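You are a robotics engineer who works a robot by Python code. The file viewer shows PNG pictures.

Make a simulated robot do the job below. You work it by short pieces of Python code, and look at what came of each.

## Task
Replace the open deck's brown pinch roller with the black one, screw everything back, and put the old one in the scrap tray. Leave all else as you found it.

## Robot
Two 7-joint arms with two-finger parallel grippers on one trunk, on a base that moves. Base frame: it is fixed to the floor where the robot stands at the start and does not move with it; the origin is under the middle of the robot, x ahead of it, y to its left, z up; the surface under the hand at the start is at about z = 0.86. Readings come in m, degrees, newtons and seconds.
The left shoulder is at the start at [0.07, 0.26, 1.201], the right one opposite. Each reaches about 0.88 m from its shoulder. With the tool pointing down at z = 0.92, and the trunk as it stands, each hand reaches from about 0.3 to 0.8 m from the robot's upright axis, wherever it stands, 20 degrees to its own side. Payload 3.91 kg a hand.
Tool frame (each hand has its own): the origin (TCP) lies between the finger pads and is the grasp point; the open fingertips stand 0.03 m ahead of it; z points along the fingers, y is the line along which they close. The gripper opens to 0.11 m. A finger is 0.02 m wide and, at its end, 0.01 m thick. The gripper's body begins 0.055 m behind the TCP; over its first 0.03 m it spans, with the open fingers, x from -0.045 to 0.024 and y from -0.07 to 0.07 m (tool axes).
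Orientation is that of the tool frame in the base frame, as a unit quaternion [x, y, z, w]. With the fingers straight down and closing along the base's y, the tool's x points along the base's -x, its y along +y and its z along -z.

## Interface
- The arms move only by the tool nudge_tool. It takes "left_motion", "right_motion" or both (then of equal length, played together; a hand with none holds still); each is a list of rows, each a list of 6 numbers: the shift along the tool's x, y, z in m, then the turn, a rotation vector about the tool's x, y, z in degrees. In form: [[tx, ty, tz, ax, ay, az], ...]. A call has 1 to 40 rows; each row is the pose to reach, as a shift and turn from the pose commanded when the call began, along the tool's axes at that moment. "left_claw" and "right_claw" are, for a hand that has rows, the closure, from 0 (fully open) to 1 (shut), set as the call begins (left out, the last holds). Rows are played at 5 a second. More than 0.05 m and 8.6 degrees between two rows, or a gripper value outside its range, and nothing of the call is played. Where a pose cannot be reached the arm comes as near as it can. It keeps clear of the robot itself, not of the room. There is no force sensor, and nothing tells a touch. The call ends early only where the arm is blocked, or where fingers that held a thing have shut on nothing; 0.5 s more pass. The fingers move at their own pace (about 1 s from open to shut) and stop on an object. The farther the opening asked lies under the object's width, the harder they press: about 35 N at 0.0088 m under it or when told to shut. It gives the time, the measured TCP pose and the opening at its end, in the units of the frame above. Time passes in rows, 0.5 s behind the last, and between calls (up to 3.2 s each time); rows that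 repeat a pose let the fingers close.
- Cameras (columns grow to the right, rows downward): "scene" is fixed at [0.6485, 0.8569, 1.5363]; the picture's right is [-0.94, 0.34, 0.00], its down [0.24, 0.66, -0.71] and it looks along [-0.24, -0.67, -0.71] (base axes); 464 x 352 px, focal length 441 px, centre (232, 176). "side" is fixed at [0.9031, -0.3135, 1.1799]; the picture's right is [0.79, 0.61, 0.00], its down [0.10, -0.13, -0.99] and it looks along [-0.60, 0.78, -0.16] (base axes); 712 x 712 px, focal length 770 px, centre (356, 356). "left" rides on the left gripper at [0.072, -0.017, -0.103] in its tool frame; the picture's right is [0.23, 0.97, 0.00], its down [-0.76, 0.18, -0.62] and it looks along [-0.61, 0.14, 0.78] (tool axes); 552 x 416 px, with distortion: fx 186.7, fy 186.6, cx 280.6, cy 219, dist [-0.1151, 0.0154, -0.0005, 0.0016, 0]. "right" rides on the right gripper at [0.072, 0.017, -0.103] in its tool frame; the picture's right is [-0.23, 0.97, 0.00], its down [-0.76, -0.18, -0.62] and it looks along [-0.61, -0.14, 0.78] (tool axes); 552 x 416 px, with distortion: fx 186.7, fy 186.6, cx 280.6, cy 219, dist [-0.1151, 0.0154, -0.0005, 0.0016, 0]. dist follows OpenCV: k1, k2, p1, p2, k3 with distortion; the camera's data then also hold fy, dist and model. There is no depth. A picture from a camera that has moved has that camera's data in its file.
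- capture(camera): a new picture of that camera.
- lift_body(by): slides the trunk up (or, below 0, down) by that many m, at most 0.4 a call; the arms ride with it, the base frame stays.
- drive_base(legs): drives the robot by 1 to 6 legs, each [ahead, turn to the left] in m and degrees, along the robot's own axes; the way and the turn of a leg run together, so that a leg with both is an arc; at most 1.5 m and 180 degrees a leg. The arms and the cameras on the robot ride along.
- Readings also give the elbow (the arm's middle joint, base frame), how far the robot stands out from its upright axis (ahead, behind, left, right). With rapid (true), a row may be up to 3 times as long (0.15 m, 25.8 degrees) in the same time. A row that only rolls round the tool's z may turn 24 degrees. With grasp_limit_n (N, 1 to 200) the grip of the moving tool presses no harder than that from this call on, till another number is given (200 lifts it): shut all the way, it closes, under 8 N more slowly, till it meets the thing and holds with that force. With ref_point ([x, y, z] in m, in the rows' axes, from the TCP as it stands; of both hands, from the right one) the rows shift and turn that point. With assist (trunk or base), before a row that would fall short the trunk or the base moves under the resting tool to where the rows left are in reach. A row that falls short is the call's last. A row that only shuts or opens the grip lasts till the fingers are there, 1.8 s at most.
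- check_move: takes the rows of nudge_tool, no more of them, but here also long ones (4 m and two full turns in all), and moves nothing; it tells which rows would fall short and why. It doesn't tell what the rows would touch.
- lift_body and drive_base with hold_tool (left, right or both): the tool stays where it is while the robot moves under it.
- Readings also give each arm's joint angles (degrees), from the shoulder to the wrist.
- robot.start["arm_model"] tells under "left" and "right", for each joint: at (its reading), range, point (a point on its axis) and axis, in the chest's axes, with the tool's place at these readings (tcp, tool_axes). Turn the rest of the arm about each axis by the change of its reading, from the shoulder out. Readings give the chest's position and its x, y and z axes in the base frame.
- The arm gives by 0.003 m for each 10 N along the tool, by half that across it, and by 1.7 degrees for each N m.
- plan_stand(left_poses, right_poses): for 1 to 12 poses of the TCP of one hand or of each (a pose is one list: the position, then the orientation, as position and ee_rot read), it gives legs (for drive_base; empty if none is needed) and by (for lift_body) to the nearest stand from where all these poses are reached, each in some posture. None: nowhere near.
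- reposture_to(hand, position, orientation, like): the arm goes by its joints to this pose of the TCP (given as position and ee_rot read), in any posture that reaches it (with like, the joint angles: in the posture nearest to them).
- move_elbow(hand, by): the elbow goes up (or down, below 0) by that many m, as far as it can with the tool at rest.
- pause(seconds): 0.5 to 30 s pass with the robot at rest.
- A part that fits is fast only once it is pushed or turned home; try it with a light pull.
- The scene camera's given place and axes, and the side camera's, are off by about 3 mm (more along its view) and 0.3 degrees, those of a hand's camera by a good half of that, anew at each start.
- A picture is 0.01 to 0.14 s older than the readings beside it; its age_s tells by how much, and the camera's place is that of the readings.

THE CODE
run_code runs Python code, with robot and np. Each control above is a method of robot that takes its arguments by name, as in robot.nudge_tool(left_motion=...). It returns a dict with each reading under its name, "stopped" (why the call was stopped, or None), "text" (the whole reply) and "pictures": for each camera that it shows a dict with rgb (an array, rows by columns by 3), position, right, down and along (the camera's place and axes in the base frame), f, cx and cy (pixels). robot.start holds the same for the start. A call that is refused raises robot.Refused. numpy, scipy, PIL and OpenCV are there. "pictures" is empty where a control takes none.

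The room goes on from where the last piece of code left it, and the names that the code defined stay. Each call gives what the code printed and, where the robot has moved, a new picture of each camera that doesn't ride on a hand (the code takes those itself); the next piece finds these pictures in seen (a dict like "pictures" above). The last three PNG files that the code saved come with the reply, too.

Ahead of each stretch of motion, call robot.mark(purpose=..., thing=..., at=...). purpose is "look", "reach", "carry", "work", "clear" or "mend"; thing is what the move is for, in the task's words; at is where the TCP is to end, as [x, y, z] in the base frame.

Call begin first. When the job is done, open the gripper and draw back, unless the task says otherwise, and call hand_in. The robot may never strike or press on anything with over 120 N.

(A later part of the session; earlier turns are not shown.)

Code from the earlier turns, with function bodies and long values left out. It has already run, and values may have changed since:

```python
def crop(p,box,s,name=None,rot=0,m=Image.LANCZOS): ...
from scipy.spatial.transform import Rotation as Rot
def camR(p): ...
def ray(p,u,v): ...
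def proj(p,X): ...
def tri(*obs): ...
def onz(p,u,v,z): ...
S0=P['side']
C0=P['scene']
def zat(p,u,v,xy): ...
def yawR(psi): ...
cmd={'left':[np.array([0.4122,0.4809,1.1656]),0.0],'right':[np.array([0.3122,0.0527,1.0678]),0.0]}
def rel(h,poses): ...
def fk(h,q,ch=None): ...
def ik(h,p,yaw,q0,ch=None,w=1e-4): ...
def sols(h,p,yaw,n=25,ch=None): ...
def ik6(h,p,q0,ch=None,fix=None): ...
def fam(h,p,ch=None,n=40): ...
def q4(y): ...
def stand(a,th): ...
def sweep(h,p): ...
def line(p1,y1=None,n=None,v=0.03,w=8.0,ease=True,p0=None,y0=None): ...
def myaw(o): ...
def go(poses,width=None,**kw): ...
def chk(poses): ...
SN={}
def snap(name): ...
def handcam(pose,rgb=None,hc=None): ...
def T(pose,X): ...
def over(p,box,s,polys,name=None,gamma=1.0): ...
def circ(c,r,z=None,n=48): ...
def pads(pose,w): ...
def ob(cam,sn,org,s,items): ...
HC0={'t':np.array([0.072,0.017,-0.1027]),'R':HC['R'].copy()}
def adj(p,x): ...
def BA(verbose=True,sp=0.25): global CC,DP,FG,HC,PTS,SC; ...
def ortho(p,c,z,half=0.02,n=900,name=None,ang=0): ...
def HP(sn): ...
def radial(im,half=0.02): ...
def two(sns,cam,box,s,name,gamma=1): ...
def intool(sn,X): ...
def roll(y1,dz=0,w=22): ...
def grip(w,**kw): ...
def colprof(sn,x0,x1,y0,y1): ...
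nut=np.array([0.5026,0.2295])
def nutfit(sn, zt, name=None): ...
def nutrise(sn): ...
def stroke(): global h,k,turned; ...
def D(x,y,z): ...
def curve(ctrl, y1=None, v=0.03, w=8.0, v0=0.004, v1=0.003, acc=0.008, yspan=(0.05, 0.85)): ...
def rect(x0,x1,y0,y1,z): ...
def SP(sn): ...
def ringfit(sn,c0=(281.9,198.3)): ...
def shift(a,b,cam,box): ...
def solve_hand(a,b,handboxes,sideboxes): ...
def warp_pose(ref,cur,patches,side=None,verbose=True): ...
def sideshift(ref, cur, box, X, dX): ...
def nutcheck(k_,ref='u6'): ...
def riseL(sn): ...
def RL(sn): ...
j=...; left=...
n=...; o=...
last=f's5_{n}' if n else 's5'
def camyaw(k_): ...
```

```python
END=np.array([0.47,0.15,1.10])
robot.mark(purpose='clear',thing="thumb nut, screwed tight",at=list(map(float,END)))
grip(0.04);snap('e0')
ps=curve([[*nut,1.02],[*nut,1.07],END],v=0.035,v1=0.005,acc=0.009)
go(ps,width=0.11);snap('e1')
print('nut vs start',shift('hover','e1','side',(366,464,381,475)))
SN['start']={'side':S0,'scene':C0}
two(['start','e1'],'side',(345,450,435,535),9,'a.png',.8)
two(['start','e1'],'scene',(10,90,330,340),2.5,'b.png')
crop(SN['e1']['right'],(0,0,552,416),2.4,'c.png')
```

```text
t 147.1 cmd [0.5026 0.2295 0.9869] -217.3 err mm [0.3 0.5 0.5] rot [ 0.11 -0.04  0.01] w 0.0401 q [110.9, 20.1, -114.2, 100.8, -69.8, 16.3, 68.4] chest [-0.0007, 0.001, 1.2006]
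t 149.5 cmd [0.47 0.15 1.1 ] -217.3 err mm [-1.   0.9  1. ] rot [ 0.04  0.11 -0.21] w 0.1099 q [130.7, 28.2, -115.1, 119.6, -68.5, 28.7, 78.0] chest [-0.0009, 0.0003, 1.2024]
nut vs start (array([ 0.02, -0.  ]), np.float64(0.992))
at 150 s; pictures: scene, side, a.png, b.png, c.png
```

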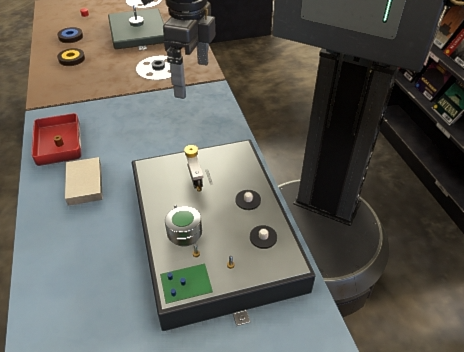

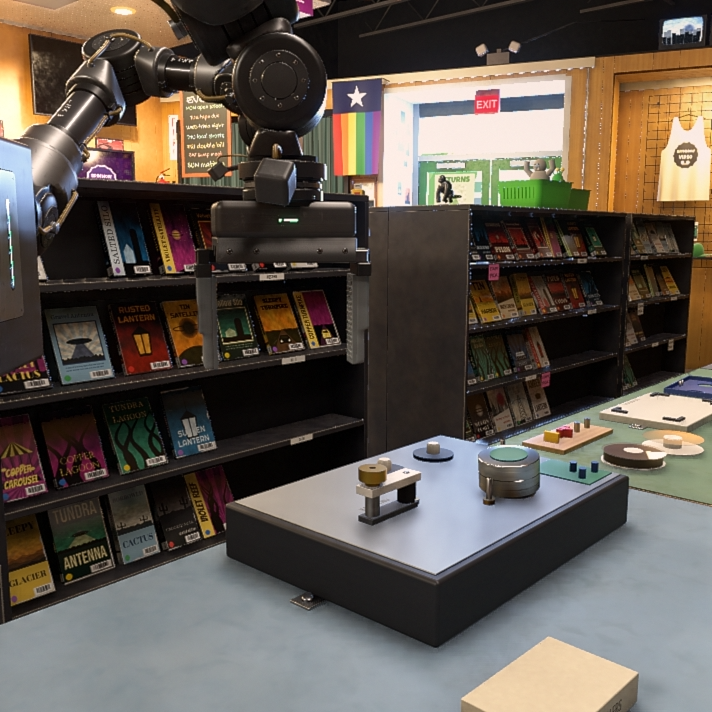

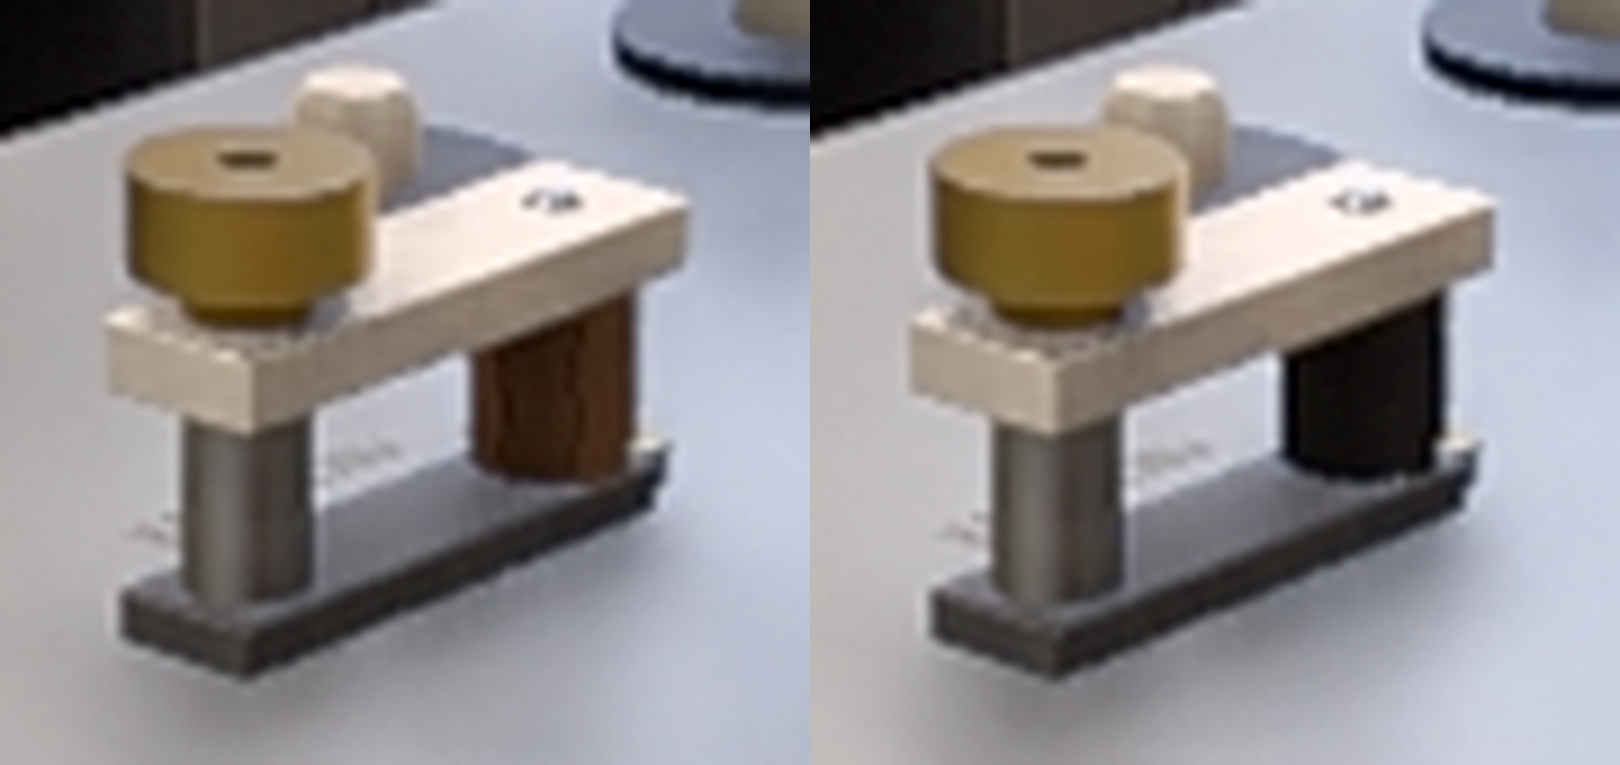

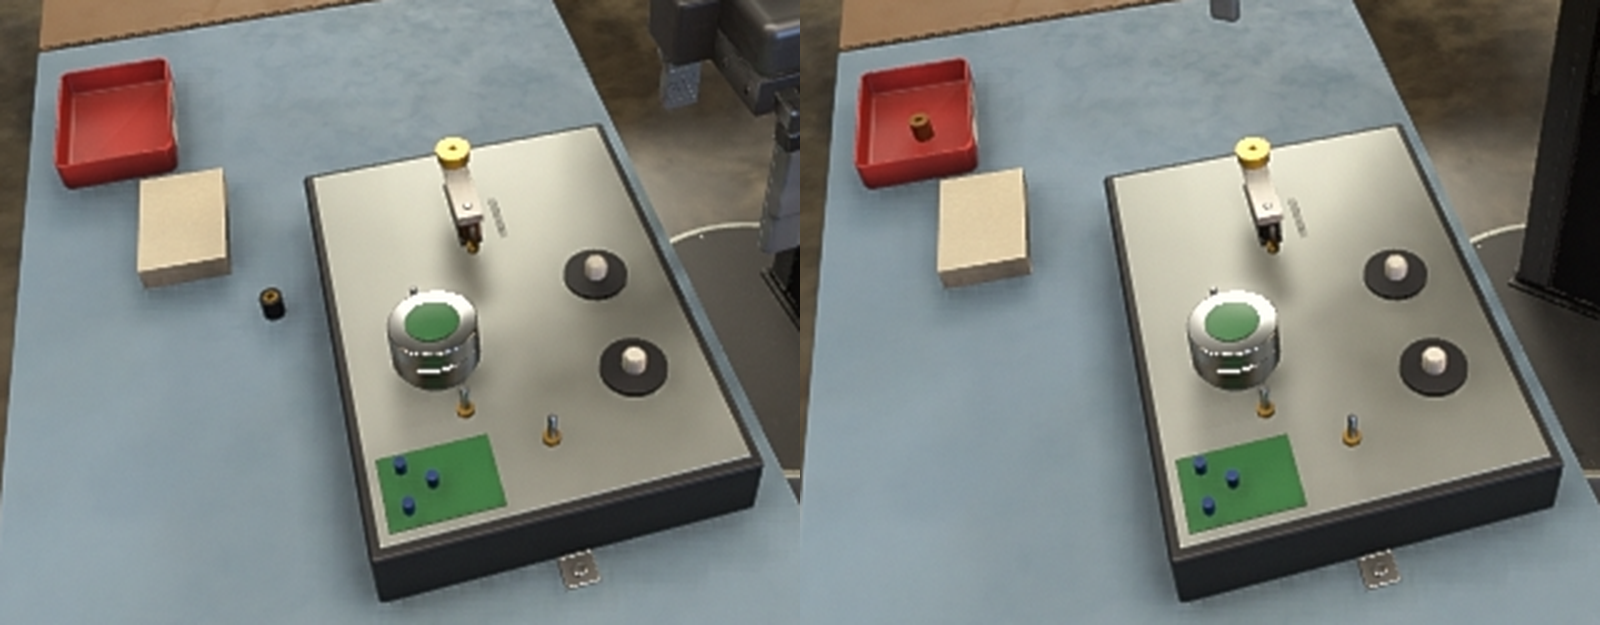

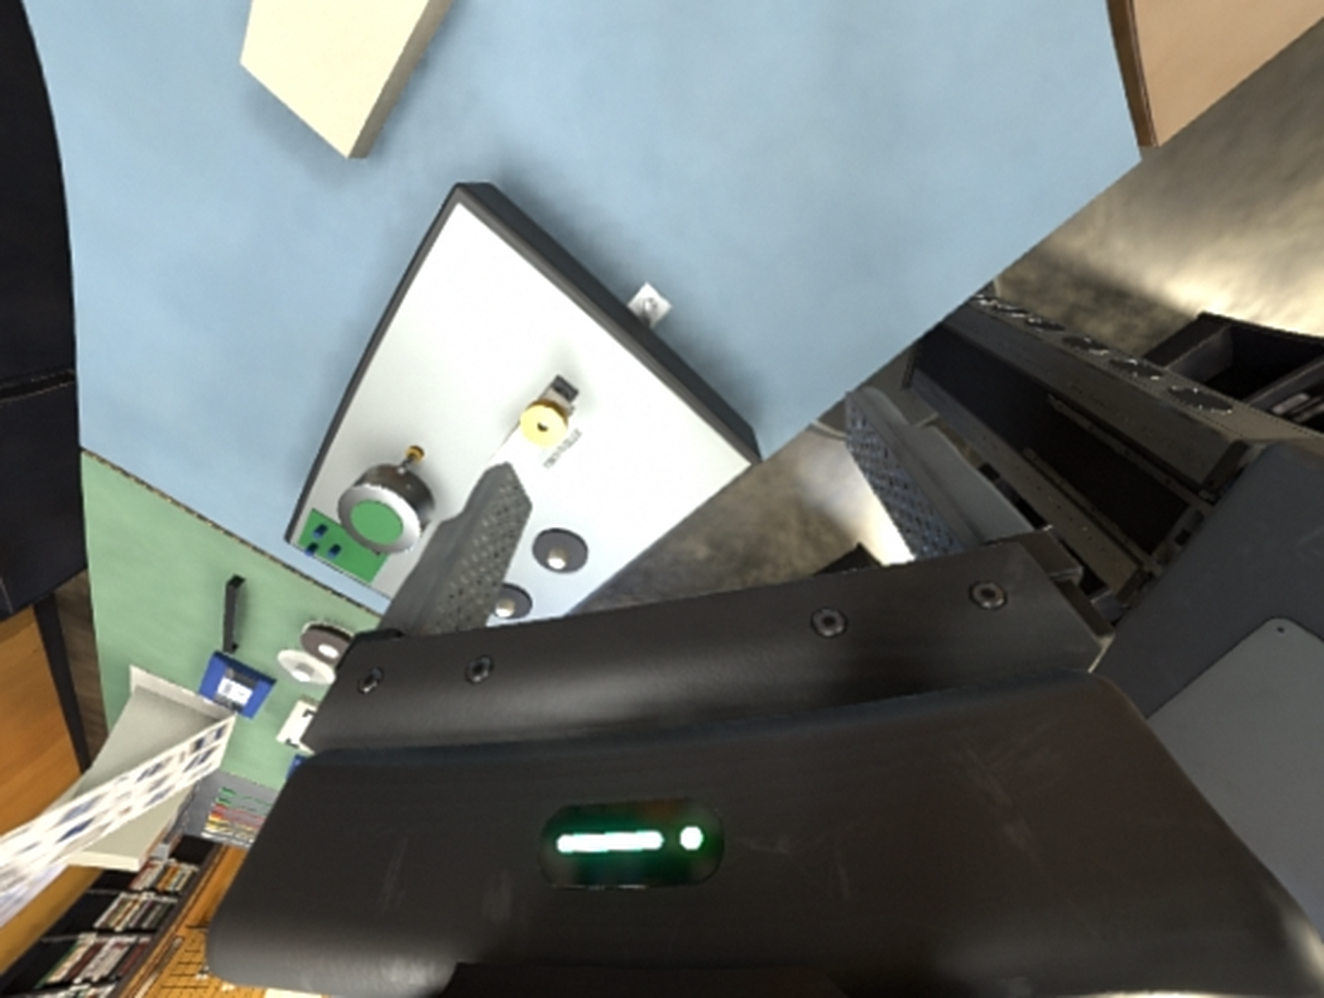

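Request:
hand_in()

```text
Handed in.
```

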